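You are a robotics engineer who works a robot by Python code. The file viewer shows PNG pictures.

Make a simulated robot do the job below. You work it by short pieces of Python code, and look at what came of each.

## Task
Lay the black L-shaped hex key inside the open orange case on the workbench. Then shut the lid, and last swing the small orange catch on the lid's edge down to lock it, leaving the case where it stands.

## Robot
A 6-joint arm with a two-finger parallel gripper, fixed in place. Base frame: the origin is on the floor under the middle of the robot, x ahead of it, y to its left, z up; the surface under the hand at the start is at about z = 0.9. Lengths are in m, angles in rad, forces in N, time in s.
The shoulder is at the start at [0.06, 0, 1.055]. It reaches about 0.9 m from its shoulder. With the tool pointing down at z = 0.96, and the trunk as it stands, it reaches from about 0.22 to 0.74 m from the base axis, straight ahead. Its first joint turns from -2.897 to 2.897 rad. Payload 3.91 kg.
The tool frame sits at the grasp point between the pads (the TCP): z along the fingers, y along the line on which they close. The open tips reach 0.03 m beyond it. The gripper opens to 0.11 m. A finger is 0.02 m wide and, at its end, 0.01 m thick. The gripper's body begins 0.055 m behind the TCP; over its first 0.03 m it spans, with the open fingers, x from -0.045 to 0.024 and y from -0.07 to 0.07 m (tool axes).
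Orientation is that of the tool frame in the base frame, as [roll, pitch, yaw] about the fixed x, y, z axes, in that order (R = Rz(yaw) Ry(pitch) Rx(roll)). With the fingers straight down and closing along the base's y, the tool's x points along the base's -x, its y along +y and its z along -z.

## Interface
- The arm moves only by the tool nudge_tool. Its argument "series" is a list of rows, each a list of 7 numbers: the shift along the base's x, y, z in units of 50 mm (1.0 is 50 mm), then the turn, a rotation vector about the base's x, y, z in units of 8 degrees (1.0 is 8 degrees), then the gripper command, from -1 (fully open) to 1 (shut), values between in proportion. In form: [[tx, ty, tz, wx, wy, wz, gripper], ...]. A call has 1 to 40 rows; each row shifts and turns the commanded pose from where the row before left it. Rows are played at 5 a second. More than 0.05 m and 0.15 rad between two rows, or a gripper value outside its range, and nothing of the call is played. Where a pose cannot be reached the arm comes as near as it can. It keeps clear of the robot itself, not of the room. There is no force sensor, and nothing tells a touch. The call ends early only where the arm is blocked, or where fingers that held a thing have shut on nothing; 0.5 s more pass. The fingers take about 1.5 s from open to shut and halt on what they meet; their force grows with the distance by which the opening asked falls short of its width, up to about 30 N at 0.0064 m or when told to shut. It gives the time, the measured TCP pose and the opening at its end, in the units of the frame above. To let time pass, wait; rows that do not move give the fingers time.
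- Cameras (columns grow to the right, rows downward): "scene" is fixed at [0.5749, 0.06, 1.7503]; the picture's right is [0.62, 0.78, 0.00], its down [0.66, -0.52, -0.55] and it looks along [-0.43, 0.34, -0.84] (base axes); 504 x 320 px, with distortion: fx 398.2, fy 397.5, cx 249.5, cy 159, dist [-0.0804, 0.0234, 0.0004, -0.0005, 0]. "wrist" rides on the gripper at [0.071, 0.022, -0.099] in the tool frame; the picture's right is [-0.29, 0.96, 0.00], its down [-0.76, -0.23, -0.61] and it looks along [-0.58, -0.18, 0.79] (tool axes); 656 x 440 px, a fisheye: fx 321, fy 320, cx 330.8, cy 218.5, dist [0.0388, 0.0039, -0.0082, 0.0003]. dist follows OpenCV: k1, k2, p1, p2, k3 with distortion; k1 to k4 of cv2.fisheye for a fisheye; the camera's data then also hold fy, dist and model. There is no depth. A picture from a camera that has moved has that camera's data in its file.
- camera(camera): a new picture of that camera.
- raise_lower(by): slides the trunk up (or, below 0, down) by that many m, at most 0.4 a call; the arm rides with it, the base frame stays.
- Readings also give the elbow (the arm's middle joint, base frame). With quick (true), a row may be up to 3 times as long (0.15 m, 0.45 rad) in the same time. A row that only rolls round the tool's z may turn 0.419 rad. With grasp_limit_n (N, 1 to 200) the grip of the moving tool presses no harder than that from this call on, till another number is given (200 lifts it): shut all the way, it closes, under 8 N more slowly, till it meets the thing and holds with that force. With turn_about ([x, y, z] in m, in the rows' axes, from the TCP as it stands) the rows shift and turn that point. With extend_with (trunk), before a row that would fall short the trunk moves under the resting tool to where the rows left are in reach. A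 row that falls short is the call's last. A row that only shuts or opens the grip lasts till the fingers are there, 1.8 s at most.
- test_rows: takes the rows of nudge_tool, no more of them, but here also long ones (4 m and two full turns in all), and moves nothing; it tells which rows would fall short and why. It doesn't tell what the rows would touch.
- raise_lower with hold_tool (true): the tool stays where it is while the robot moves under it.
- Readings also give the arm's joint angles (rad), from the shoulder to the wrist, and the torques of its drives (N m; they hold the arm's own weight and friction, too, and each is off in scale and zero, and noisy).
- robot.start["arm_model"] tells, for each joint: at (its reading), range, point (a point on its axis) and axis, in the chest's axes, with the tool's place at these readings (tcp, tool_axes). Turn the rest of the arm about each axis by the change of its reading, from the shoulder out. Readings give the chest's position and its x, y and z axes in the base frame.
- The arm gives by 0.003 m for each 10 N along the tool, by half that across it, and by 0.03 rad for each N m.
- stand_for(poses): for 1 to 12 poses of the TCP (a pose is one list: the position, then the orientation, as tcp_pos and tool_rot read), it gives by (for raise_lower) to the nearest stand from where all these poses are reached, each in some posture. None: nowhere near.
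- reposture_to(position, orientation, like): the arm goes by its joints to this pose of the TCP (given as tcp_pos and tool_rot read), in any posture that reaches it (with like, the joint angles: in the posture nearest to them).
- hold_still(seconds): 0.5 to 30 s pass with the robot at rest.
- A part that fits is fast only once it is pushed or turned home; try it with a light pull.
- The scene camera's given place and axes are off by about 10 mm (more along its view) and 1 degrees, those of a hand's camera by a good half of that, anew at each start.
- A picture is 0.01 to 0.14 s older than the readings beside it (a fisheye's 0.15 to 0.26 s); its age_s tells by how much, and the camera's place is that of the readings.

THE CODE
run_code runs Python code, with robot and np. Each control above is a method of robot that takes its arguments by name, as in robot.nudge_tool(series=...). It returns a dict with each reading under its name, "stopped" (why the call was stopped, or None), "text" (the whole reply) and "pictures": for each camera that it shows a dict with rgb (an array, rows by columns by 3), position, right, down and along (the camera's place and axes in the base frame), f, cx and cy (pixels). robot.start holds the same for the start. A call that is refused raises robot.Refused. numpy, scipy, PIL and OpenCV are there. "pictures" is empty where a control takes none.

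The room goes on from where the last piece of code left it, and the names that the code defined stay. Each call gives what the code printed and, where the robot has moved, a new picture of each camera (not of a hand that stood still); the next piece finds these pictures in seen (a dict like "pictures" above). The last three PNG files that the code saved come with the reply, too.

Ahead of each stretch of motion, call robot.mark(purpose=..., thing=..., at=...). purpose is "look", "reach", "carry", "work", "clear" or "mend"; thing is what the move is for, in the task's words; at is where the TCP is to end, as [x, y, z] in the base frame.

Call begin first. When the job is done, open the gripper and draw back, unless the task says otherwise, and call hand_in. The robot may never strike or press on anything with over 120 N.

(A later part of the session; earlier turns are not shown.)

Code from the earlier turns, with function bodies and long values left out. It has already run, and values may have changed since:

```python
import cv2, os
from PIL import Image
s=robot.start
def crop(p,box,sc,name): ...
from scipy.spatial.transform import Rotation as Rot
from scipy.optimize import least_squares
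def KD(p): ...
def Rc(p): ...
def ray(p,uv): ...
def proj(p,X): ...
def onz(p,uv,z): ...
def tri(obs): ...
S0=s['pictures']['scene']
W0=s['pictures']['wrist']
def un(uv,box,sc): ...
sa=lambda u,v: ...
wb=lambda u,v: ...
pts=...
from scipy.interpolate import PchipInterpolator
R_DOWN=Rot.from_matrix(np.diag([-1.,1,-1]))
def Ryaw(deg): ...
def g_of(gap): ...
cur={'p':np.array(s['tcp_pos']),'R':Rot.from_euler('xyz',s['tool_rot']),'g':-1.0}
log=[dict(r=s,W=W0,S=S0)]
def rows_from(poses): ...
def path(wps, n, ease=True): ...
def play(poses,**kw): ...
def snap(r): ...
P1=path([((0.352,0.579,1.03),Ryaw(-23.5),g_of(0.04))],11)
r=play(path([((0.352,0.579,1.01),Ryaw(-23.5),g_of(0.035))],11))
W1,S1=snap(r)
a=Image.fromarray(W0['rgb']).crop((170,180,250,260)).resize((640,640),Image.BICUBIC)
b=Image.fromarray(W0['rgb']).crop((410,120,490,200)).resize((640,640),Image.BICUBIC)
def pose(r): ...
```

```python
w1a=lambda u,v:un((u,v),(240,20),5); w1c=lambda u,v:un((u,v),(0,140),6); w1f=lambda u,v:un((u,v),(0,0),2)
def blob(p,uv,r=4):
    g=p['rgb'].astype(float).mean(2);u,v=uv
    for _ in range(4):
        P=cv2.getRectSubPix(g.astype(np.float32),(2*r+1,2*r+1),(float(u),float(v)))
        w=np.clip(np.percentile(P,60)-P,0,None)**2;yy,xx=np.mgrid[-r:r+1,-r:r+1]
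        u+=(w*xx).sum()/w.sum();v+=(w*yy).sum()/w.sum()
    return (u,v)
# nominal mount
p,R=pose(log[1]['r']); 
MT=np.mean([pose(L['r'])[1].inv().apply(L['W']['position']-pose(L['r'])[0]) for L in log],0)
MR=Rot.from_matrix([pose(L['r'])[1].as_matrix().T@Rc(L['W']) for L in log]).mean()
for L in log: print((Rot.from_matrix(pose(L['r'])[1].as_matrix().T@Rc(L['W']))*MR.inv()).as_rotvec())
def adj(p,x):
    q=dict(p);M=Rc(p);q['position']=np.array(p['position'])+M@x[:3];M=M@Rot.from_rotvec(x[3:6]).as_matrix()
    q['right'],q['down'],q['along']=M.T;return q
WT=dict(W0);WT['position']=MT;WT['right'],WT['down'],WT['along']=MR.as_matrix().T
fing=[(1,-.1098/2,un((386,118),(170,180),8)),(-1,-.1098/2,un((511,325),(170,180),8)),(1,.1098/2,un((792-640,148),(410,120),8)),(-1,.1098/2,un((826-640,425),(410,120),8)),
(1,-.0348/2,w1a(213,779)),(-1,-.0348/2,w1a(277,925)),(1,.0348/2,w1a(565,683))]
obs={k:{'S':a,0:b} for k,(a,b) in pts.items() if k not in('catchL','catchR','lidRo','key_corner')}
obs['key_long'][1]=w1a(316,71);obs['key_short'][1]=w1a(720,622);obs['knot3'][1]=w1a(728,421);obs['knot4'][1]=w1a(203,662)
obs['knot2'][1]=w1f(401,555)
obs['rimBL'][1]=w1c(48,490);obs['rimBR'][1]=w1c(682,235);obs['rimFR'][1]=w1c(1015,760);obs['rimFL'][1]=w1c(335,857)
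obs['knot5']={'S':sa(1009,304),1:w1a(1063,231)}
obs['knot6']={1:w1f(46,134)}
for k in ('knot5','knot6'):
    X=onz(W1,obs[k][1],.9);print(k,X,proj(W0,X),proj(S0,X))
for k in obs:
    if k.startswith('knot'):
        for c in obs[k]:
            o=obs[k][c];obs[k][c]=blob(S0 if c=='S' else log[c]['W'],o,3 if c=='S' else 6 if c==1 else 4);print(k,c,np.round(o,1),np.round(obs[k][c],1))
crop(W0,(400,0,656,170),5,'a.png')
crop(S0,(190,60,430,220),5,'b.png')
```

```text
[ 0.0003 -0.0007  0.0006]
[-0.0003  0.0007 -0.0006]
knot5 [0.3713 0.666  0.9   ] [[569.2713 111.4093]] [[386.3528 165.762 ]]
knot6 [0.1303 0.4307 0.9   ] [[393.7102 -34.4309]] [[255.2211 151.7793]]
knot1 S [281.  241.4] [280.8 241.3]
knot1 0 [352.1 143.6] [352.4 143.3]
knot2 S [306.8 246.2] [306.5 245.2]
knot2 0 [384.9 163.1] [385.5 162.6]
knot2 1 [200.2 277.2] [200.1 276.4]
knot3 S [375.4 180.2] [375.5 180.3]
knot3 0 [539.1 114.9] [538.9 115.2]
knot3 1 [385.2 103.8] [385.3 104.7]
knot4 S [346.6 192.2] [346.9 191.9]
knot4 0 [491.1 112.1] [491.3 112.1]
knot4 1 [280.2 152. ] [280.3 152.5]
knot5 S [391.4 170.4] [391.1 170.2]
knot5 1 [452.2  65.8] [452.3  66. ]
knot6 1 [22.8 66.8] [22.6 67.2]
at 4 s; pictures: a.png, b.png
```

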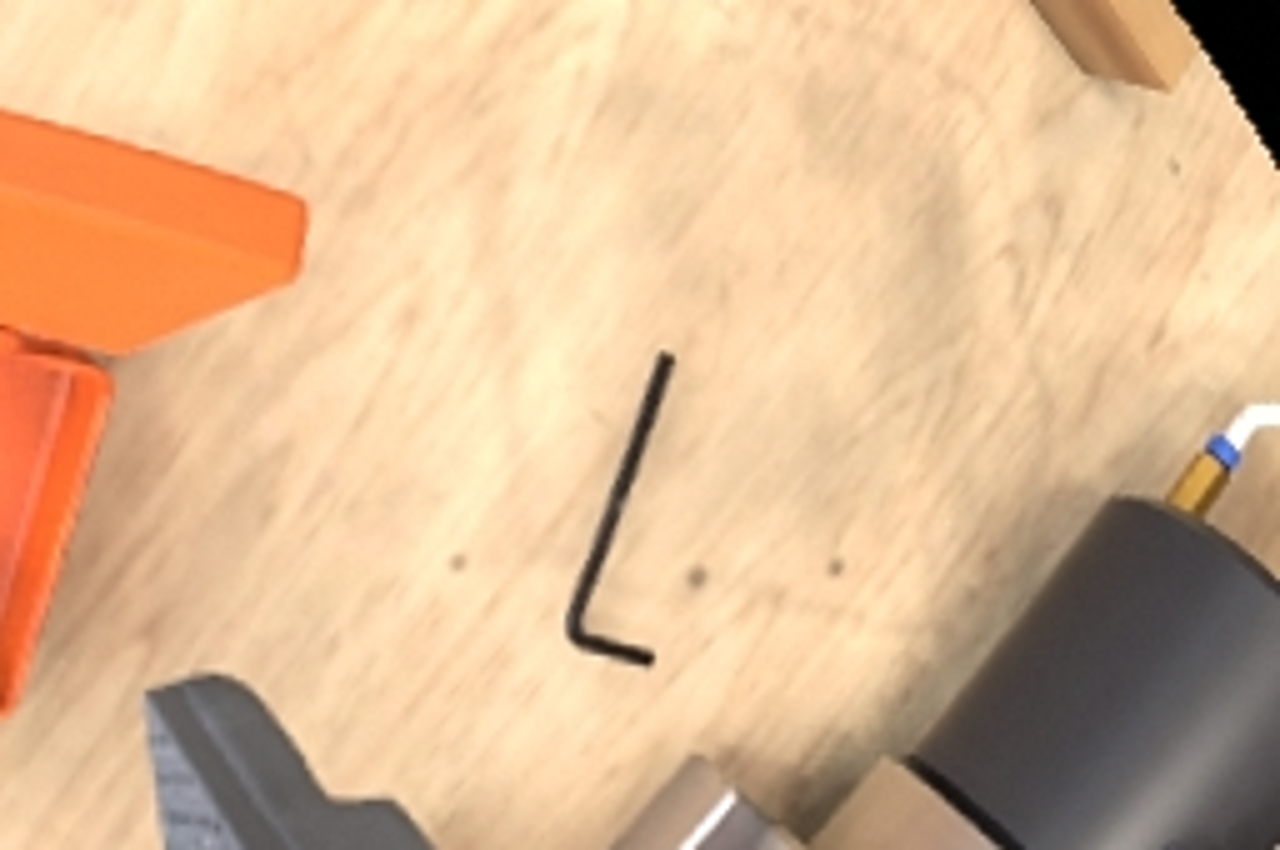

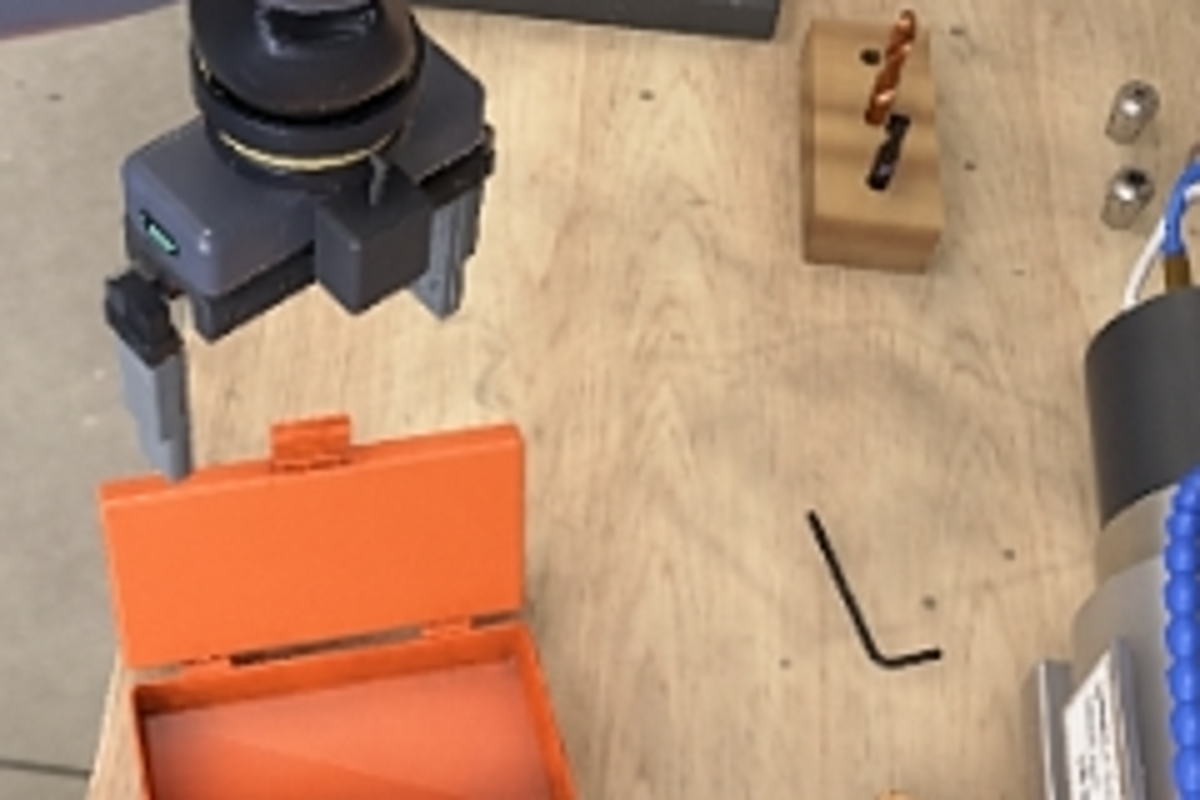

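```python
obs['knot5'][0]=blob(W0,un((835,567),(400,0),5),3);obs.pop('knot6',None)
obs['knot2']['S']=sa(586,683);obs['knot2'][1]=w1f(401,555);obs['knot2'][0]=wb(621,654)
def wcam(i,xw,dp=np.zeros(6)):
    p,R=pose(log[i]['r']);p=p+dp[:3];R=Rot.from_rotvec(dp[3:])*R;t=adj(WT,xw);q=dict(log[i]['W'])
    q['position']=p+R.apply(t['position']);q['right'],q['down'],q['along']=(R.as_matrix()@Rc(t)).T;return q
def BA(usefing=True,verbose=True):
    names=list(obs);n=len(log)
    X0=np.array([tri([(S0 if c=='S' else log[c]['W'],uv) for c,uv in obs[k].items()])[0] for k in names])
    def res(x,show=False):
        xw,xs,zt,hw,tz,dg=x[:6],x[6:12],x[12],x[13],x[14],x[15];dp=x[16:16+6*n].reshape(n,6);X=x[16+6*n:].reshape(-1,3)
        cams={'S':adj(S0,xs)};cams.update({i:wcam(i,xw,dp[i]) for i in range(n)})
        o=[xw[:3]/.005,xw[3:]/.01,xs[:3]/.012,xs[3:]/.017,[(hw-.009)/.002,(tz-.03)/.0005,dg/.0005],(dp[:,:3]/.0005).ravel(),(dp[:,3:]/.0012).ravel()]
        for c,cam in cams.items():
            ks=[i for i,k in enumerate(names) if c in obs[k]]
            if not ks: continue
            e=proj(cam,X[ks])-np.array([obs[names[i]][c] for i in ks]);sg=np.array([.4 if names[i].startswith('knot') else .6 if names[i].startswith('key') else 1.3 for i in ks])
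            o.append((e/sg[:,None]).ravel())
            if show: print(c,{names[i]:np.round(ee,1).tolist() for i,ee in zip(ks,e)})
        for i,k in enumerate(names):
            if k.startswith('knot'): o.append([(X[i,2]-zt)/.0002])
            if k.startswith('key'): o.append([(X[i,2]-zt-.0025)/.001])
        if usefing:
            e=proj(adj(WT,xw),[[a*hw,y+np.sign(y)*dg,tz] for a,y,_ in fing])-np.array([f[2] for f in fing]);o.append(e.ravel()/.6)
            if show: print('fing',np.round(e,1).tolist())
        return np.concatenate(o)
    x0=np.r_[np.zeros(12),.9,.009,.03,0,np.zeros(6*n),X0.ravel()]
    so=least_squares(res,x0,x_scale=.01,loss='soft_l1',f_scale=2);x=so.x;sd=np.sqrt(np.diag(np.linalg.inv(so.jac.T@so.jac)))
    if verbose: res(x,True)
    print('cost',so.cost,'xw',x[:6],sd[:6],'xs',x[6:12],'zt,hw,tz,dg',x[12:16],sd[12:16])
    return x[:6],x[6:12],x[12],x[16:16+6*n].reshape(n,6),dict(zip(names,x[16+6*n:].reshape(-1,3)))
BA(False,False)
xw,xs,zt,dp,PT=BA()
for k,v in PT.items(): print(k,v)
C1=wcam(1,xw,dp[1])
A=onz(C1,w1a(316,71),zt+.002);B=onz(C1,w1a(484,600),zt+.002);Cn=onz(C1,w1a(507,672),zt+.002)
print(A,B,Cn,np.degrees(np.arctan2(*(B-A)[1::-1])),np.linalg.norm(onz(C1,w1a(296,78),zt+.002)-onz(C1,w1a(337,65),zt+.002)))
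```

```text
cost 4.112849226202797 xw [ 0.003  -0.0007 -0.001  -0.0018  0.0003 -0.0054] [0.0044 0.0047 0.0046 0.0057 0.0045 0.0054] xs [-0.0027 -0.0013  0.0034  0.001  -0.0058 -0.0137] zt,hw,tz,dg [0.8935 0.009  0.03   0.    ] [0.0053 0.002  0.0005 0.0005]
S {'key_long': [0.0, 0.3], 'key_short': [-0.1, -0.6], 'knot1': [0.1, 0.1], 'knot2': [-0.0, 0.0], 'knot3': [0.0, -0.2], 'knot4': [-0.2, 0.3], 'rimBL': [-0.3, 0.0], 'rimBR': [-0.4, 0.3], 'rimFR': [0.3, -0.5], 'rimFL': [-0.4, -0.8], 'lidL': [0.0, 0.0], 'lidR': [0.1, -0.1], 'knot5': [0.1, 0.0]}
0 {'key_long': [0.2, -0.1], 'key_short': [-0.7, 0.0], 'knot1': [-0.1, -0.1], 'knot2': [0.1, 0.0], 'knot3': [0.1, 0.1], 'knot4': [0.0, 0.0], 'rimBL': [0.2, 0.2], 'rimBR': [0.2, 0.7], 'rimFR': [-0.5, -0.4], 'rimFL': [-0.1, 0.3], 'lidL': [-0.0, -0.0], 'lidR': [-0.1, -0.0], 'knot5': [0.0, -0.0]}
1 {'key_long': [-0.1, 0.0], 'key_short': [0.2, -0.0], 'knot2': [-0.1, 0.0], 'knot3': [-0.0, 0.0], 'knot4': [0.0, -0.1], 'rimBL': [-0.1, -0.1], 'rimBR': [-0.2, -0.3], 'rimFR': [0.3, 0.2], 'rimFL': [0.4, -0.2], 'knot5': [-0.1, 0.0]}
fing [[-0.0, -0.4], [-0.1, 0.5], [-0.1, 0.2], [0.4, -1.0], [0.0, -0.2], [0.3, 0.3], [-0.4, 0.4]]
cost 10.218000788660365 xw [ 0.0046 -0.0014 -0.0117 -0.0081  0.0037 -0.0053] [0.0005 0.0007 0.0011 0.0041 0.0029 0.0022] xs [-0.003  -0.0056 -0.0025  0.0053 -0.0038 -0.0158] zt,hw,tz,dg [0.9014 0.0095 0.0301 0.0005] [0.0016 0.0002 0.0005 0.0003]
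key_long [0.2934 0.6093 0.9039]
key_short [0.3899 0.6022 0.9041]
knot1 [0.3461 0.3275 0.9014]
knot2 [0.3909 0.3664 0.9014]
knot3 [0.3668 0.6204 0.9014]
knot4 [0.3467 0.5379 0.9015]
rimBL [0.1767 0.2673 0.9317]
rimBR [0.2626 0.4371 0.9315]
rimFR [0.348  0.3935 0.9341]
rimFL [0.262  0.2245 0.9335]
lidL [0.1385 0.2862 1.0249]
lidR [0.2255 0.4566 1.0228]
knot5 [0.3716 0.6748 0.9014]
[0.2934 0.6093 0.9034] [0.3654 0.5773 0.9034] [0.3766 0.5724 0.9034] -23.98355404187858 0.005476646678080203
at 4 s; pictures: none, as the robot has not moved
```

```python
G=Cn+(A-Cn)/np.linalg.norm(A-Cn)*0.036;G[2]=0.931;print(G)
Rg=Ryaw(-24)
def draw(cam,polys,sc=2,box=None,name='a.png'):
    box=box or (0,0,cam['rgb'].shape[1],cam['rgb'].shape[0])
    im=Image.fromarray(cam['rgb']).crop(box);im=np.array(im.resize((int(im.width*sc),int(im.height*sc)),Image.BICUBIC))
    cols=[(0,255,0),(0,120,255),(255,0,255),(0,255,255),(255,255,0)]
    for i,P in enumerate(polys):
        P=np.array(P,float);Q=np.concatenate([np.linspace(P[j],P[(j+1)%len(P)],12) for j in range(len(P))])
        uv=(proj(cam,Q)-box[:2]+.5)*sc-.5;cv2.polylines(im,[np.round(uv*16).astype(np.int32)],False,cols[i%5],1,cv2.LINE_AA,4)
    Image.fromarray(im).save(name)
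rect=lambda x0,x1,y0,y1,z:np.array([[x0,y0,z],[x1,y0,z],[x1,y1,z],[x0,y1,z]])
draw(C1,[G+Rg.apply(rect(-.045,.03,-.07,.07,-.055)),G+Rg.apply(rect(-.01,.01,.0125,.0225,.03)),G+Rg.apply(rect(-.01,.01,-.0125,-.0225,.03))])
```

```text
[0.3437 0.587  0.931 ]
at 4 s; pictures: a.png
```

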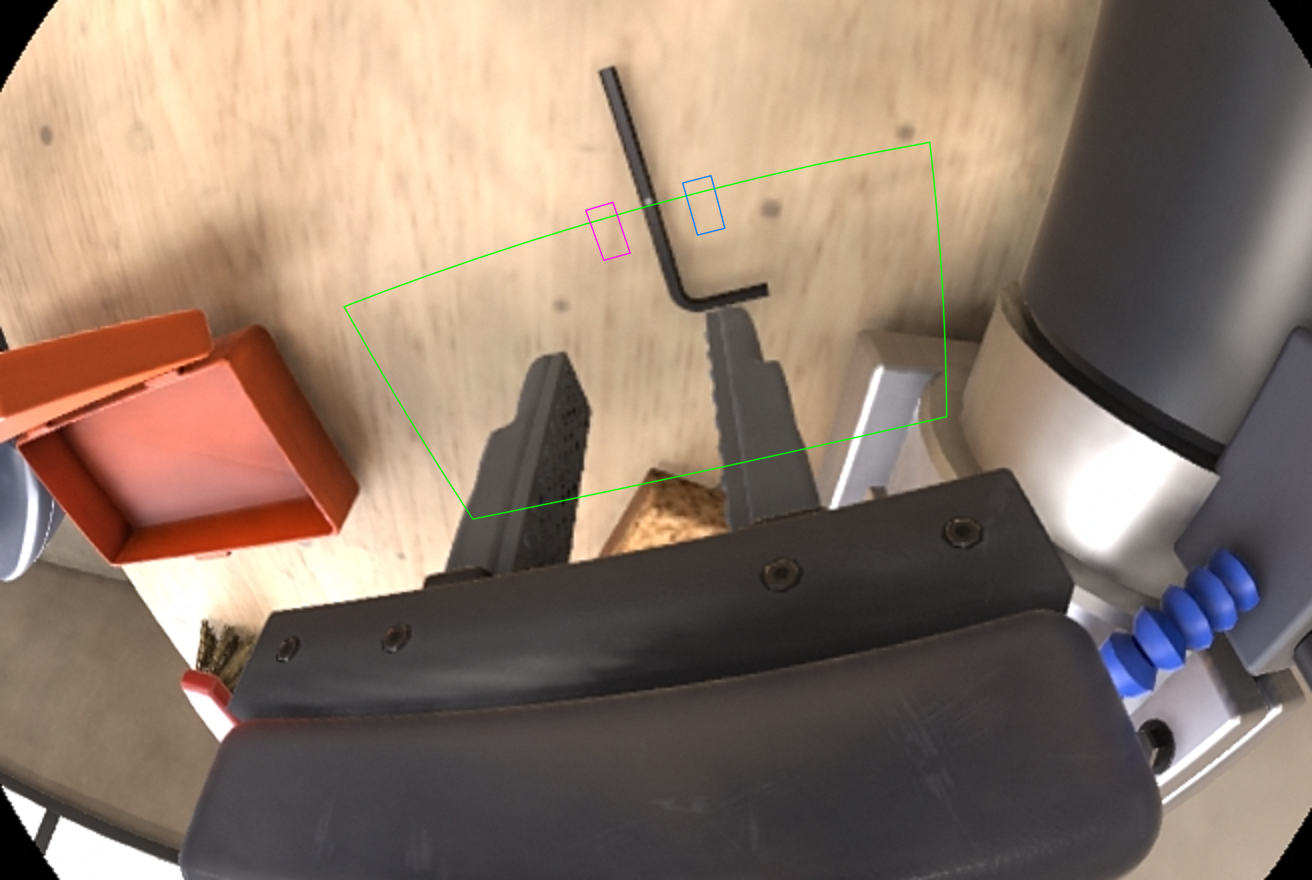

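```python
robot.mark(purpose='reach',thing='black L-shaped hex key',at=[0.344,0.587,0.932])
r=play(path([((0.3445,0.5868,0.96),Rg,g_of(0.025)),((0.344,0.5873,0.9315),Rg,g_of(0.025))],7))
W2,S2=snap(r)
crop(W2,(0,0,656,440),2,'a.png');crop(W2,(240,40,470,260),5,'b.png')
C2=wcam(2,xw)
for k,v in PT.items(): print(k,proj(C2,v))
```

```text
time_s: 5.3
tcp_pos: [0.3437, 0.5846, 0.9312]
tool_rot: [-3.142, 0.002, 2.724]
finger_gap: 0.0242
joint angles: [-1.119, 1.162, 0.0, 0.588, -0.002, 1.388, 1.538]
joint torques: [0.07, -25.84, 0.24, -7.3, 0.21, -0.04, -0.05]
elbow: [0.2008, 0.2897, 1.2277]
joints allow a turn about the tool's z of: [1.396, -4.538]
trunk travel left (down, up): [-0.495, 0.095]
chest position: [0.0001, 0.0029, 1.0548]
chest axes: [[1.0, 0.0, -0.0004], [0.0, 1.0, -0.0019], [0.0004, 0.0019, 1.0]]
stopped None cmd [0.344  0.5873 0.9315] err [-0.0003 -0.0027 -0.0003] [-0.0004 -0.002   0.0013]
key_long [[286.893   75.1862]]
key_short [[402.5988 222.2939]]
knot1 [[128.0679 335.5984]]
knot2 [[182.7987 347.2151]]
knot3 [[407.0397 172.9028]]
knot4 [[264.0531 231.6635]]
rimBL [[-29.3027 281.9992]]
rimBR [[ 61.2354 261.5819]]
rimFR [[142.7396 348.978 ]]
rimFL [[ 29.9694 342.3981]]
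lidL [[-105.2684  322.7116]]
lidR [[-73.5767 333.822 ]]
knot5 [[502.4329 119.5506]]
at 5 s; pictures: scene, wrist, a.png, b.png
```

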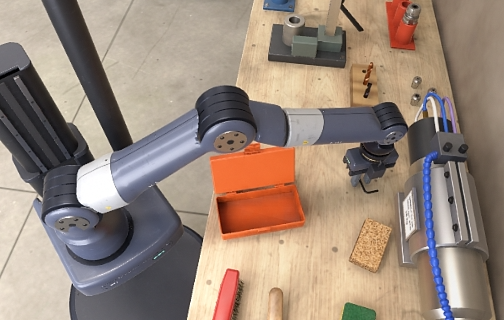

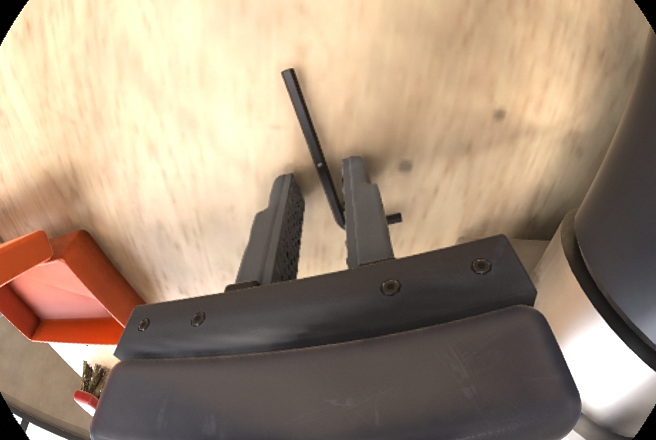

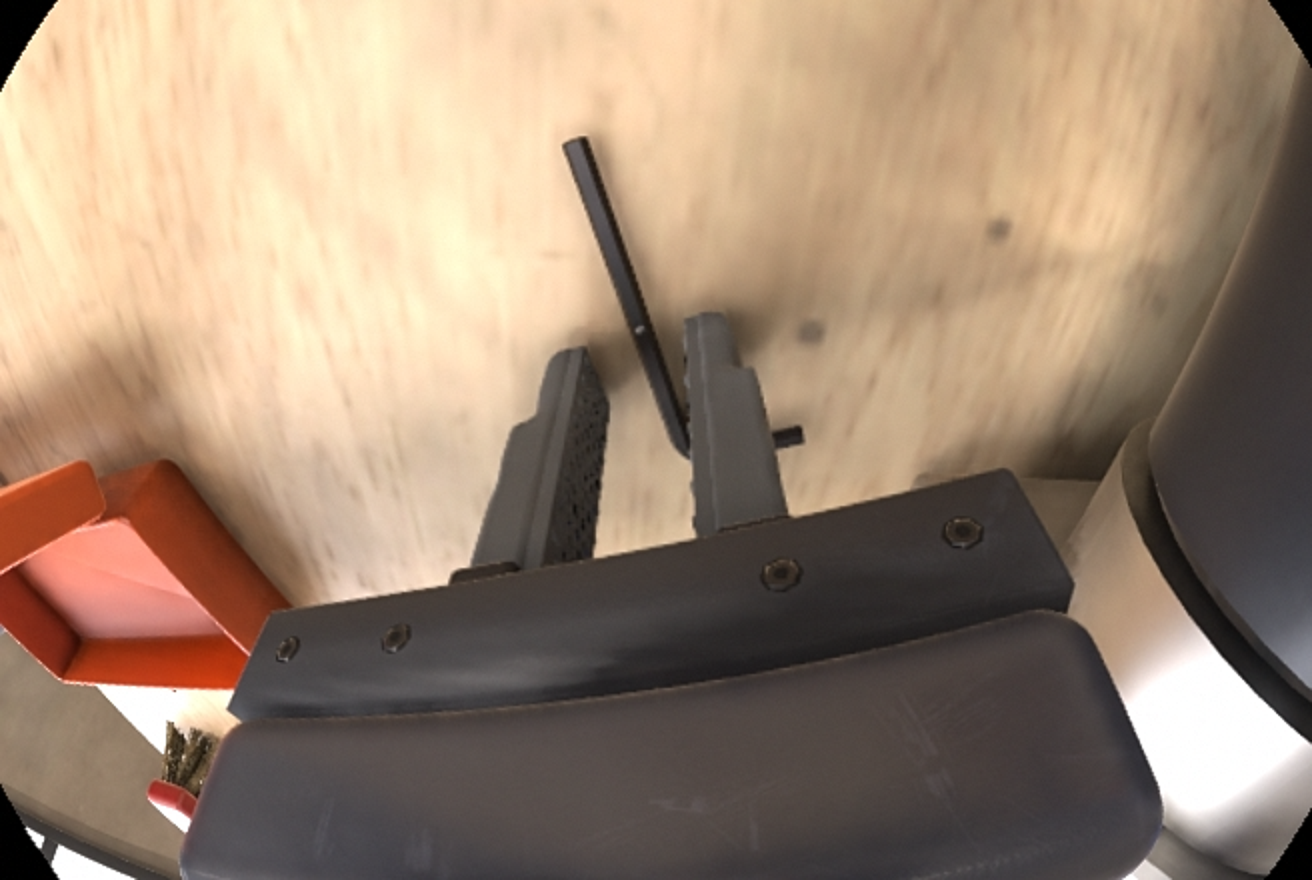

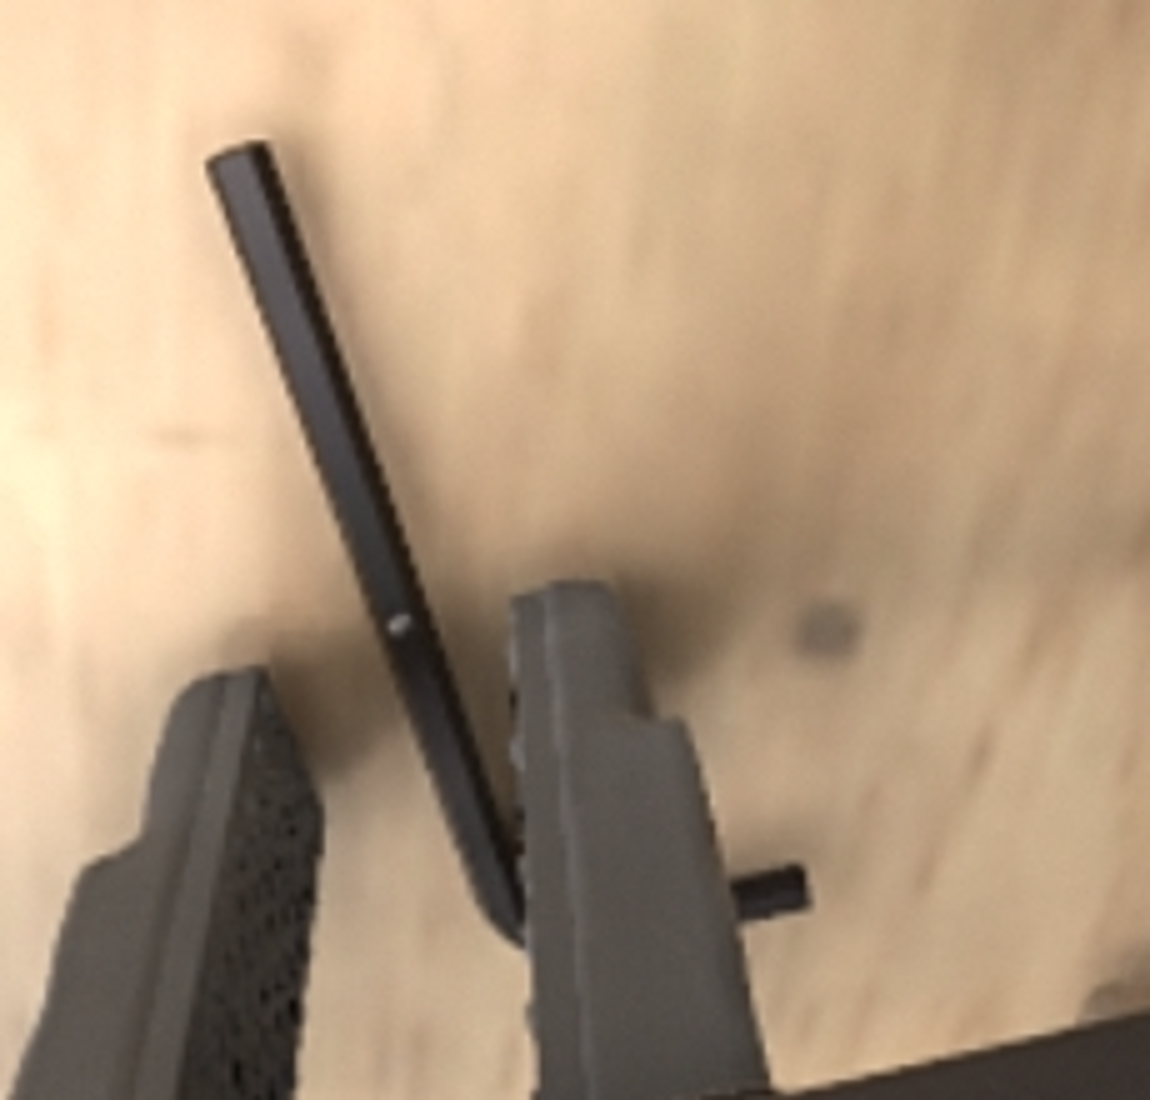

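```python
w2a=lambda u,v:un((u,v),(240,40),5)
obs['key_long'][2]=w2a(238,152);obs['key_short'][2]=w2a(807,885);obs['knot3'][2]=w2a(827,630);obs['knot5'][2]=blob(W2,w1f(998,229),7)
obs['rimBR'][2]=w1f(127,517);obs['rimFL'][2]=w1f(58,682)
obs['knot7']={1:w1a(275,271),2:w2a(185,435)};obs.pop('knot7')
obs['dot']={1:w1a(420,404),2:w2a(400,624)}
fing+= [(1,-.0242/2,w2a(266,665)),(-1,-.0242/2,w2a(326,812)),(1,.0242/2,w2a(510,598))]
xw,xs,zt,dp,PT=BA()
print(dp)
for k,v in PT.items(): print(k,v)
p,R=pose(log[2]['r']);print(R.inv().apply(W2['position']-p),MT)
print('tip above table',p[2]+dp[2,2]-.03-zt)
```

```text
S {'key_long': [-0.0, 0.3], 'key_short': [-0.1, -0.6], 'knot1': [0.1, 0.1], 'knot2': [-0.1, 0.0], 'knot3': [-0.0, -0.3], 'knot4': [-0.3, 0.3], 'rimBL': [-0.3, -0.1], 'rimBR': [-0.3, 0.3], 'rimFR': [0.3, -0.6], 'rimFL': [-0.3, -1.1], 'lidL': [0.1, 0.0], 'lidR': [0.3, -0.2], 'knot5': [0.2, 0.0]}
0 {'key_long': [0.1, -0.1], 'key_short': [-0.7, 0.2], 'knot1': [-0.1, -0.1], 'knot2': [0.0, 0.0], 'knot3': [0.2, -0.1], 'knot4': [-0.2, 0.1], 'rimBL': [0.1, 0.2], 'rimBR': [0.1, 1.2], 'rimFR': [-0.5, -0.3], 'rimFL': [-0.2, 0.3], 'lidL': [-0.1, -0.0], 'lidR': [-0.2, -0.0], 'knot5': [0.1, 0.2]}
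1 {'key_long': [0.4, 0.0], 'key_short': [0.2, -0.1], 'knot2': [0.0, -0.0], 'knot3': [-0.2, -0.7], 'knot4': [0.1, -0.2], 'rimBL': [-0.0, -0.1], 'rimBR': [0.5, 0.2], 'rimFR': [0.3, 0.2], 'rimFL': [-0.1, 0.2], 'knot5': [-0.4, 0.3], 'dot': [0.2, 0.0]}
2 {'key_long': [-0.2, -0.0], 'key_short': [0.0, 0.0], 'knot3': [0.1, 0.7], 'rimBR': [-0.8, -0.6], 'rimFL': [0.6, -0.4], 'knot5': [0.2, -0.3], 'dot': [-0.1, -0.0]}
fing [[0.2, -0.3], [-0.0, 0.4], [-0.1, 0.0], [0.5, -1.4], [0.2, -0.1], [0.4, 0.1], [-0.4, 0.4], [-0.5, -0.1], [0.0, 0.3], [-0.1, 0.2]]
cost 22.324870066188844 xw [ 0.0053 -0.0002 -0.0114 -0.0002 -0.0004 -0.0056] [0.0005 0.0006 0.0009 0.0033 0.0028 0.0022] xs [-0.0041 -0.0046 -0.0044  0.006  -0.0042 -0.0124] zt,hw,tz,dg [0.898  0.0094 0.0301 0.0005] [0.0014 0.0001 0.0005 0.0002]
[[ 0.0002 -0.0002  0.     -0.0002 -0.0003 -0.0005]
 [-0.0006  0.0003 -0.0012  0.0001  0.0004  0.    ]
 [ 0.0004 -0.0001  0.0011  0.0003 -0.0002  0.    ]]
key_long [0.2926 0.6097 0.9005]
key_short [0.3896 0.6022 0.9006]
knot1 [0.345  0.3264 0.898 ]
knot2 [0.3899 0.3652 0.898 ]
knot3 [0.3661 0.6209 0.8979]
knot4 [0.346  0.5375 0.898 ]
rimBL [0.1747 0.2663 0.9302]
rimBR [0.262  0.4365 0.9295]
rimFR [0.347  0.3927 0.9315]
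rimFL [0.26   0.2234 0.9323]
lidL [0.1371 0.2854 1.0237]
lidR [0.2249 0.4564 1.0216]
knot5 [0.3717 0.6753 0.898 ]
dot [0.3357 0.5901 0.9025]
[ 0.0726  0.022  -0.0991] [ 0.0723  0.0212 -0.0991]
tip above table 0.004300493077323941
at 5 s; pictures: none, as the robot has not moved
```

```python
pp=p+dp[2,:3]
kl,kd=R.inv().apply(PT['key_long']-pp),R.inv().apply(PT['dot']-pp);print(kl,kd)
tgt=cur['p']+Rg.apply([0,kd[1],0])+[0,0,-0.0035]
robot.mark(purpose='reach',thing='black L-shaped hex key',at=[float(v) for v in tgt])
r=play([(tgt,Rg,g_of(0.02)),(tgt,Rg,1.0)])
W3,S3=snap(r)
crop(W3,(240,40,470,260),5,'b.png')
```

```text
[0.0573 0.0021 0.0316] [0.0099 0.0017 0.0297]
time_s: 6.0
tcp_pos: [0.3444, 0.5843, 0.9293]
tool_rot: [-3.142, 0.002, 2.724]
finger_gap: 0.0048
joint angles: [-1.119, 1.169, 0.0, 0.578, -0.002, 1.391, 1.538]
joint torques: [-0.37, -22.88, 0.25, -7.11, 0.29, -0.25, -0.03]
elbow: [0.2008, 0.2913, 1.2259]
joints allow a turn about the tool's z of: [1.396, -4.538]
trunk travel left (down, up): [-0.495, 0.095]
chest position: [-0.0001, 0.0025, 1.0549]
chest axes: [[1.0, -0.0001, -0.0003], [0.0001, 1.0, -0.0016], [0.0003, 0.0016, 1.0]]
stopped None cmd [0.3447 0.5889 0.928 ] err [-0.0003 -0.0046  0.0013] [-0.0004 -0.002   0.0013]
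at 6 s; pictures: scene, wrist, b.png
```

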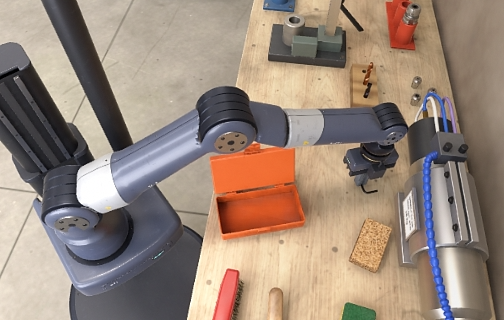

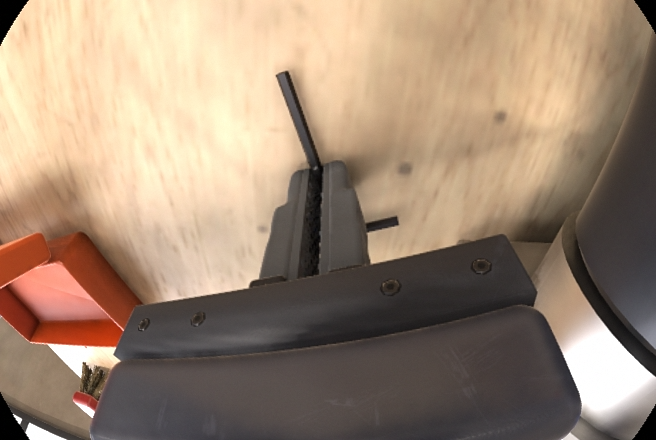

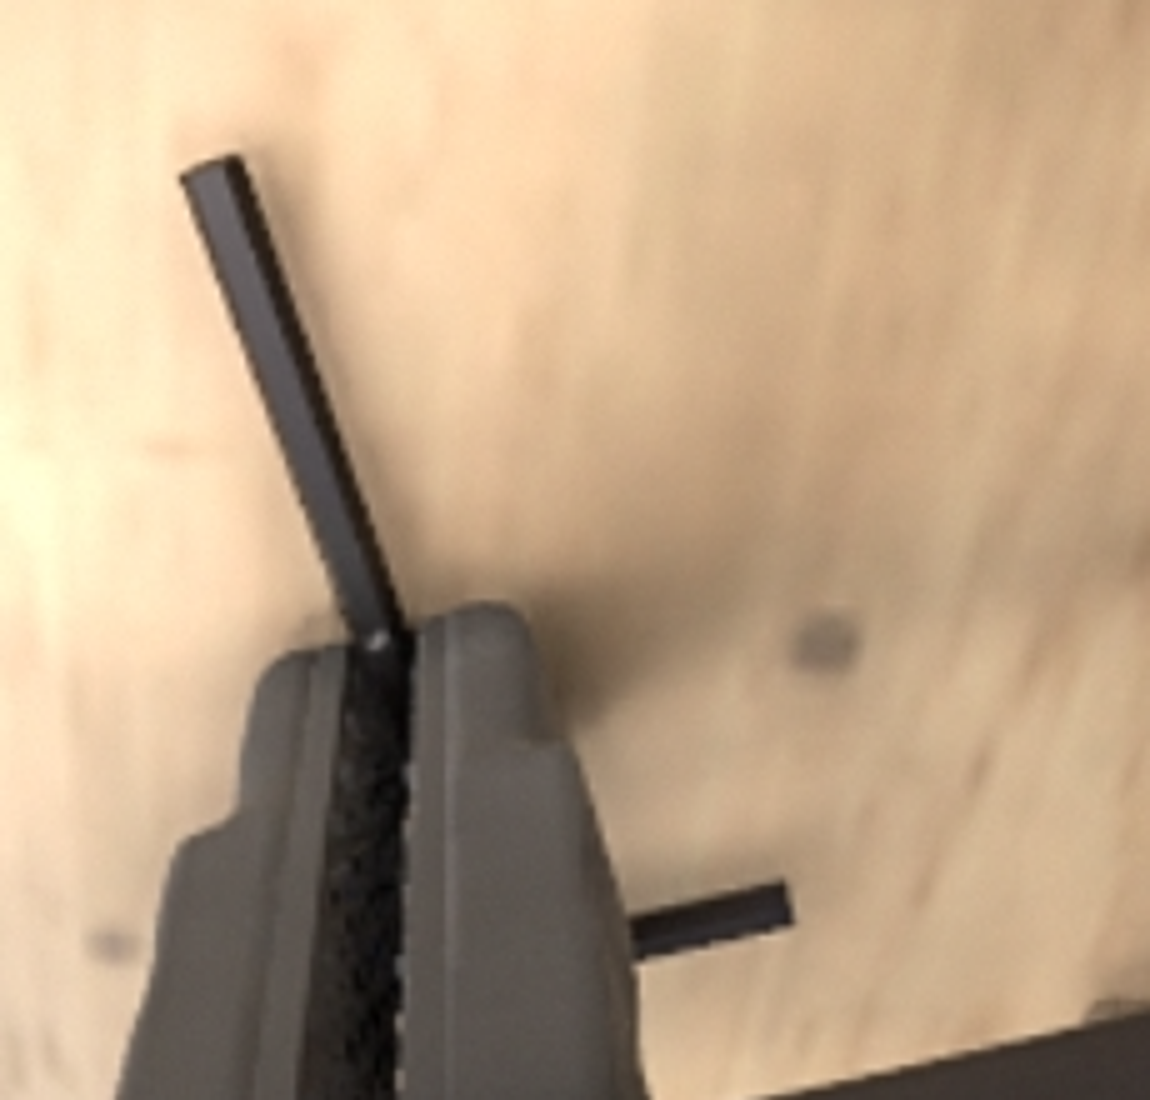

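```python
cc=np.mean([PT[k] for k in('rimBL','rimBR','rimFR','rimFL')],0);cc[2]=0
av=PT['rimBR']+PT['rimFR']-PT['rimBL']-PT['rimFL'];av[2]=0;av/=np.linalg.norm(av);nv=np.array([av[1],-av[0],0]);ez=np.array([0,0,1.])
CF=lambda n,a,z:cc+n*nv+a*av+z*ez
toC=lambda X:np.array([(X-cc)@nv,(X-cc)@av,X[2]])
yawC=np.degrees(np.arctan2(av[1],av[0]));print(cc,yawC)
robot.mark(purpose='carry',thing='black L-shaped hex key into the orange case',at=[float(v) for v in CF(.012,.01,.934)])
p0=cur['p']
P=path([(p0+[-.001,-.003,.035],Ryaw(-23),1),(CF(.0,.15,1.02),Ryaw(18),1),(CF(.012,.03,1.02),Ryaw(yawC-3),1),(CF(.012,.012,1.0),Ryaw(yawC),1)],17)
print(np.abs(np.array(rows_from(P))).max(0))
r=play(P)
W4,S4=snap(r)
crop(W4,(0,0,656,440),2,'a.png');crop(S4,(180,80,360,260),5,'b.png')
```

```text
[0.2609 0.3297 0.    ] 62.822833088910414
[0.1674 0.4573 0.4693 0.     0.     0.9576 1.    ]
time_s: 9.8
tcp_pos: [0.2762, 0.3311, 1.0]
tool_rot: [-3.139, -0.003, -2.044]
finger_gap: 0.0048
joint angles: [-0.993, 0.415, 0.0, 1.681, -0.002, 1.049, -0.105]
joint torques: [-0.14, -13.22, 0.39, -6.85, 0.17, 0.16, -0.02]
elbow: [0.1266, 0.0981, 1.4029]
joints allow a turn about the tool's z of: [2.967, -2.793]
trunk travel left (down, up): [-0.495, 0.095]
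chest position: [-0.0006, 0.0014, 1.0552]
chest axes: [[1.0, 0.0, -0.0002], [0.0, 1.0, -0.0012], [0.0002, 0.0012, 1.0]]
stopped None cmd [0.2771 0.3349 1.    ] err [-0.0009 -0.0038  0.    ] [-0.0039 -0.0009  0.0011]
at 10 s; pictures: scene, wrist, a.png, b.png
```

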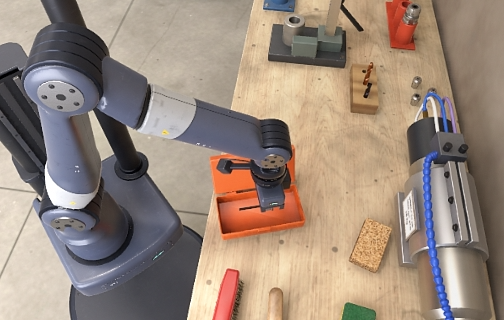

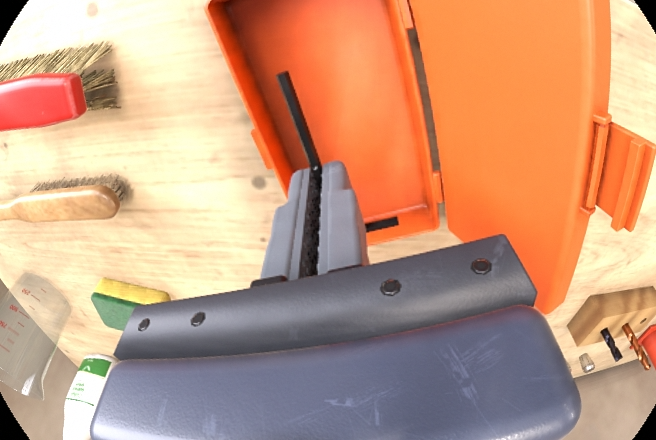

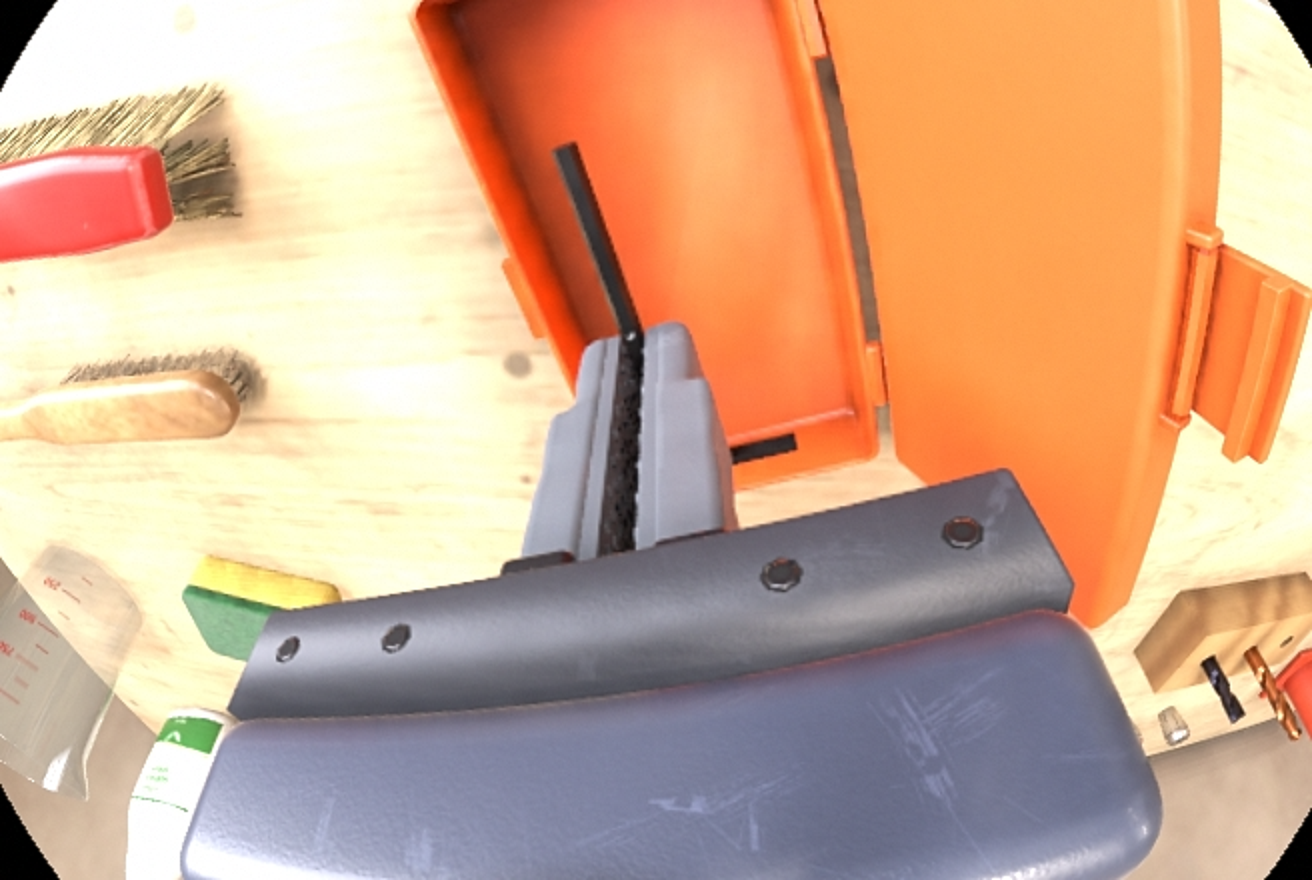

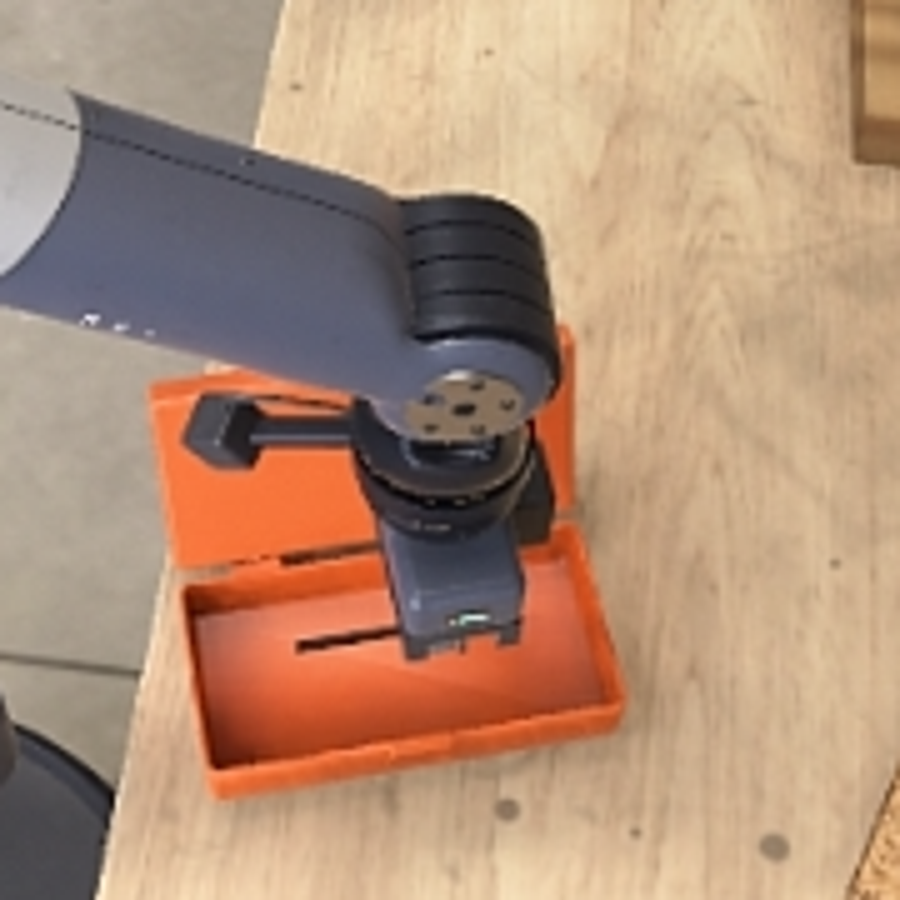

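```python
crop(W4,(556,95,656,245),8,'a.png');crop(W4,(190,0,470,260),4,'b.png')
obs['knot3'][3]=w2a(825,641);obs['knot5'][3]=blob(W3,(499.5,117),7);obs['knot4'][3]=w2a(114,943)
obs['knot1'][4]=blob(W4,w1f(517,364),9);print(obs['knot1'][4])
obs['rimBR'][4]=w1f(878,457);obs['rimFL'][4]=w1f(410,8)
xw,xs,zt,dp,PT=BA()
print(dp)
for k,v in PT.items(): print(k,v,toC(v))
```

```text
(np.float64(258.89128864094755), np.float64(181.7148331975533))
S {'key_long': [-0.0, 0.3], 'key_short': [-0.1, -0.6], 'knot1': [0.1, 0.1], 'knot2': [-0.1, 0.1], 'knot3': [-0.0, -0.3], 'knot4': [-0.2, 0.3], 'rimBL': [-0.3, -0.2], 'rimBR': [-0.6, 0.4], 'rimFR': [0.3, -0.6], 'rimFL': [0.1, -1.4], 'lidL': [0.2, 0.0], 'lidR': [0.4, -0.2], 'knot5': [0.3, 0.0]}
0 {'key_long': [0.1, -0.2], 'key_short': [-0.6, 0.2], 'knot1': [-0.1, -0.3], 'knot2': [-0.0, -0.0], 'knot3': [0.3, -0.2], 'knot4': [-0.2, 0.1], 'rimBL': [0.1, 0.2], 'rimBR': [-0.6, 0.8], 'rimFR': [-0.5, -0.3], 'rimFL': [0.5, 0.3], 'lidL': [-0.1, -0.0], 'lidR': [-0.2, -0.0], 'knot5': [0.2, 0.3]}
1 {'key_long': [0.3, 0.1], 'key_short': [0.1, -0.0], 'knot2': [0.1, -0.1], 'knot3': [-0.2, -0.8], 'knot4': [0.2, -0.2], 'rimBL': [0.0, -0.1], 'rimBR': [0.1, -0.1], 'rimFR': [0.3, 0.2], 'rimFL': [0.0, 0.3], 'knot5': [-0.4, 0.6], 'dot': [0.1, 0.0]}
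2 {'key_long': [-0.2, -0.0], 'key_short': [0.0, -0.0], 'knot3': [0.0, 0.4], 'rimBR': [-1.0, -1.3], 'rimFL': [0.8, -0.2], 'knot5': [0.1, -0.1], 'dot': [-0.1, -0.0]}
3 {'knot3': [0.1, 0.3], 'knot4': [-0.1, 0.0], 'knot5': [0.1, -0.4]}
4 {'knot1': [-0.0, 0.1], 'rimBR': [-0.9, 1.2], 'rimFL': [-0.1, -0.5]}
fing [[0.4, -0.2], [0.1, 0.5], [-0.1, -0.1], [0.6, -1.6], [0.2, -0.0], [0.4, 0.1], [-0.4, 0.4], [-0.5, -0.0], [0.0, 0.3], [-0.1, 0.1]]
cost 27.27623060829766 xw [ 0.0057  0.0001 -0.0114  0.0014 -0.0032 -0.0049] [0.0004 0.0005 0.0009 0.0027 0.0022 0.002 ] xs [-0.0049 -0.0043 -0.0048  0.0064 -0.0038 -0.0097] zt,hw,tz,dg [0.8969 0.0093 0.0301 0.0005] [0.001  0.0001 0.0005 0.0002]
[[ 0.     -0.0002 -0.     -0.0001 -0.     -0.0005]
 [-0.0005  0.0001 -0.0018  0.0001  0.0004 -0.    ]
 [ 0.0002 -0.0003  0.0005  0.0002 -0.0002 -0.0002]
 [-0.0001  0.0005  0.0003 -0.      0.      0.0003]
 [ 0.0003 -0.      0.0002  0.0001 -0.0002 -0.0002]]
key_long [0.2925 0.6095 0.8996] [-0.0997  0.2633  0.8996]
key_short [0.3898 0.6018 0.8996] [-0.0097  0.3009  0.8996]
knot1 [0.3442 0.3257 0.8969] [0.076  0.0345 0.8969]
knot2 [0.3895 0.3645 0.8969] [0.0985 0.0896 0.8969]
knot3 [0.3661 0.6206 0.8968] [-0.0393  0.3068  0.8968]
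knot4 [0.346  0.5371 0.897 ] [-0.0191  0.2233  0.897 ]
rimBL [0.1738 0.266  0.9299] [-0.0484 -0.0965  0.9299]
rimBR [0.2611 0.4355 0.9284] [-0.0482  0.0942  0.9284]
rimFR [0.3466 0.3922 0.9307] [0.0477 0.0947 0.9307]
rimFL [0.2594 0.2239 0.9322] [ 0.047  -0.0949  0.9322]
lidL [0.1364 0.2853 1.0234] [-0.0905 -0.0964  1.0234]
lidR [0.2247 0.4563 1.0212] [-0.09    0.096   1.0212]
knot5 [0.372  0.675  0.8969] [-0.0589  0.3579  0.8969]
dot [0.3357 0.5899 0.9019] [-0.0523  0.2656  0.9019]
at 10 s; pictures: a.png, b.png
```

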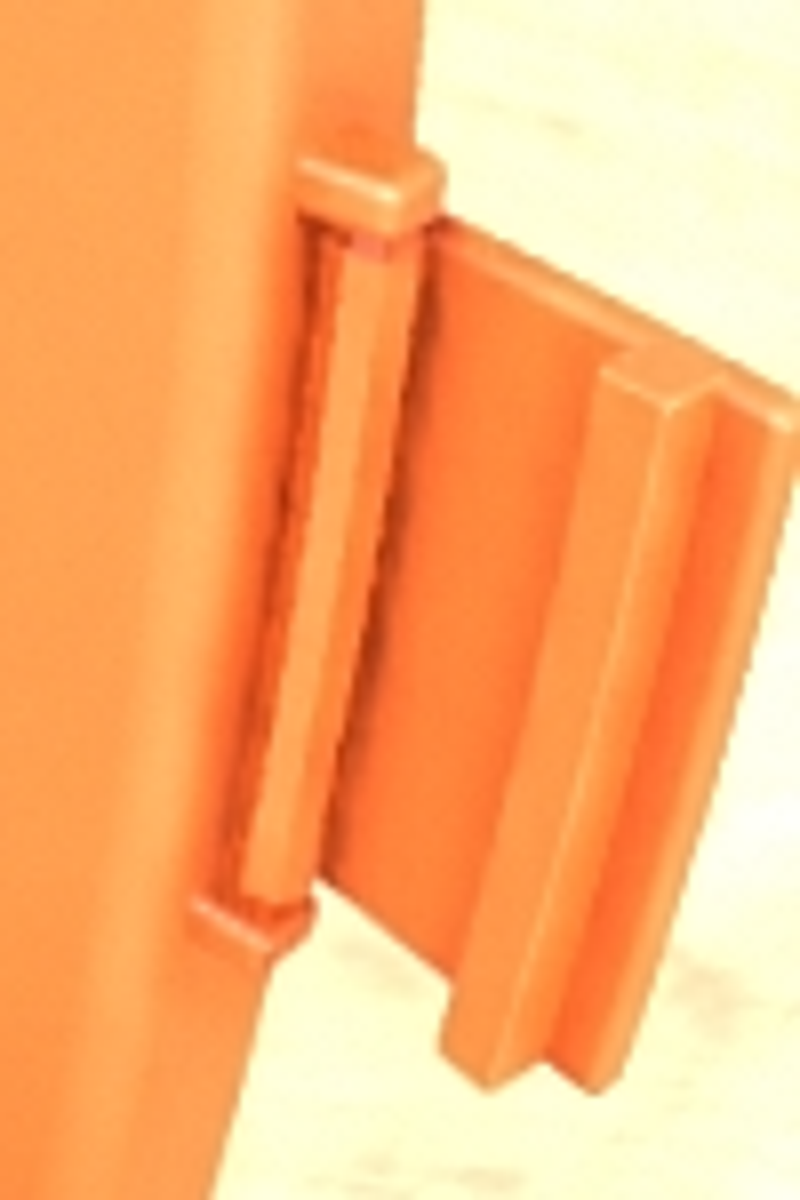

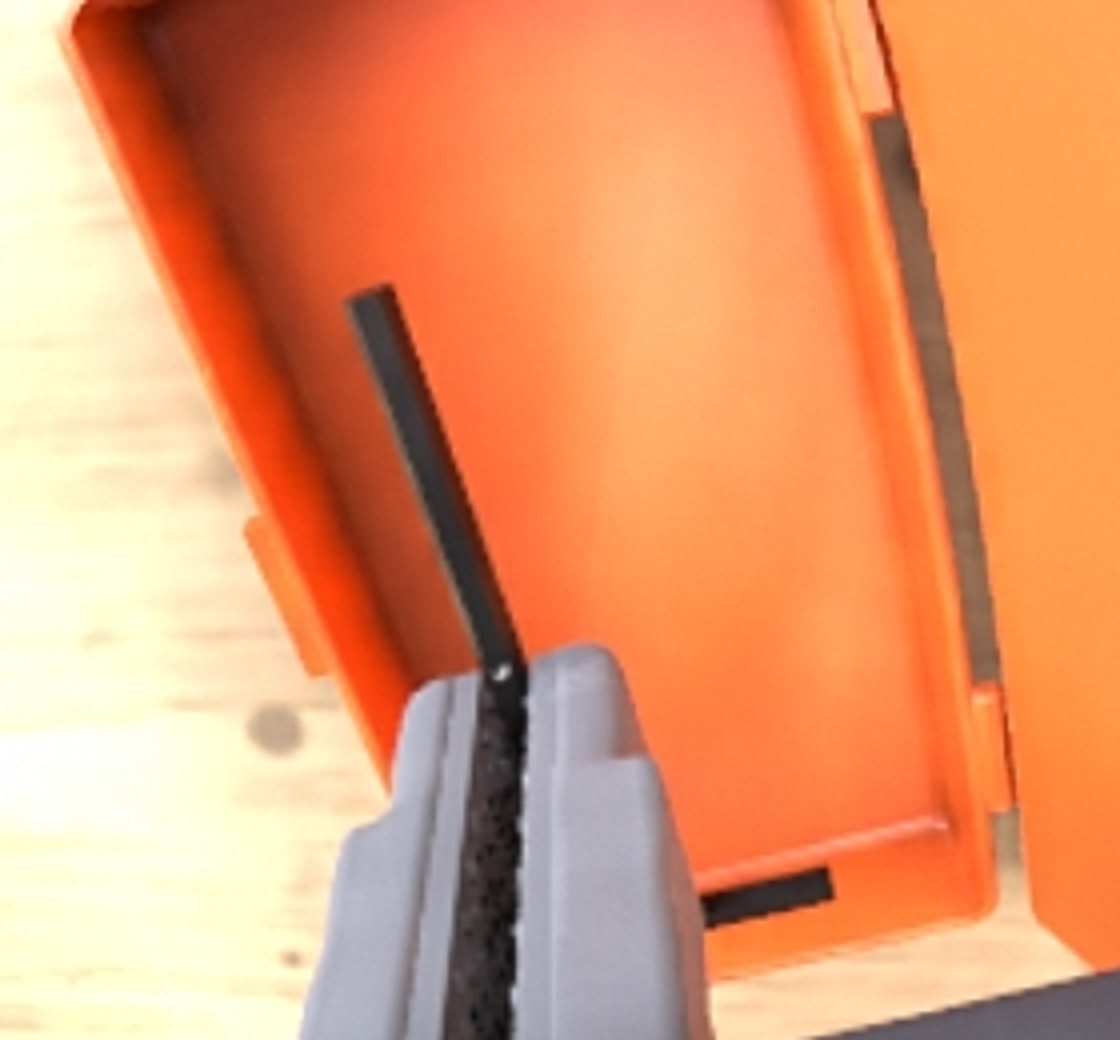

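```python
def sync(r):
    cur['p'],cur['R']=pose(r)
sync(r);RC=Ryaw(yawC)
r=play(path([(CF(.013,.009,.9335),RC,1)],7))
W5,S5=snap(r)
crop(W5,(0,0,656,440),2,'a.png');crop(S5,(180,80,360,260),5,'b.png')
```

```text
time_s: 11.5
tcp_pos: [0.2767, 0.3329, 0.9342]
tool_rot: [3.136, 0.002, -2.045]
finger_gap: 0.0048
joint angles: [-0.99, 0.539, 0.0, 1.747, 0.009, 0.852, -0.112]
joint torques: [0.13, -14.98, 0.22, -5.26, 0.19, -0.02, -0.11]
elbow: [0.1479, 0.1362, 1.3831]
joints allow a turn about the tool's z of: [2.967, -2.793]
trunk travel left (down, up): [-0.495, 0.095]
chest position: [-0.0006, 0.0014, 1.0553]
chest axes: [[1.0, 0.0, -0.0002], [0.0, 1.0, -0.0013], [0.0002, 0.0013, 1.0]]
stopped None cmd [0.2766 0.3318 0.9335] err [0.0001 0.0011 0.0007] [0.0043 0.0041 0.0001]
at 12 s; pictures: scene, wrist, a.png, b.png
```

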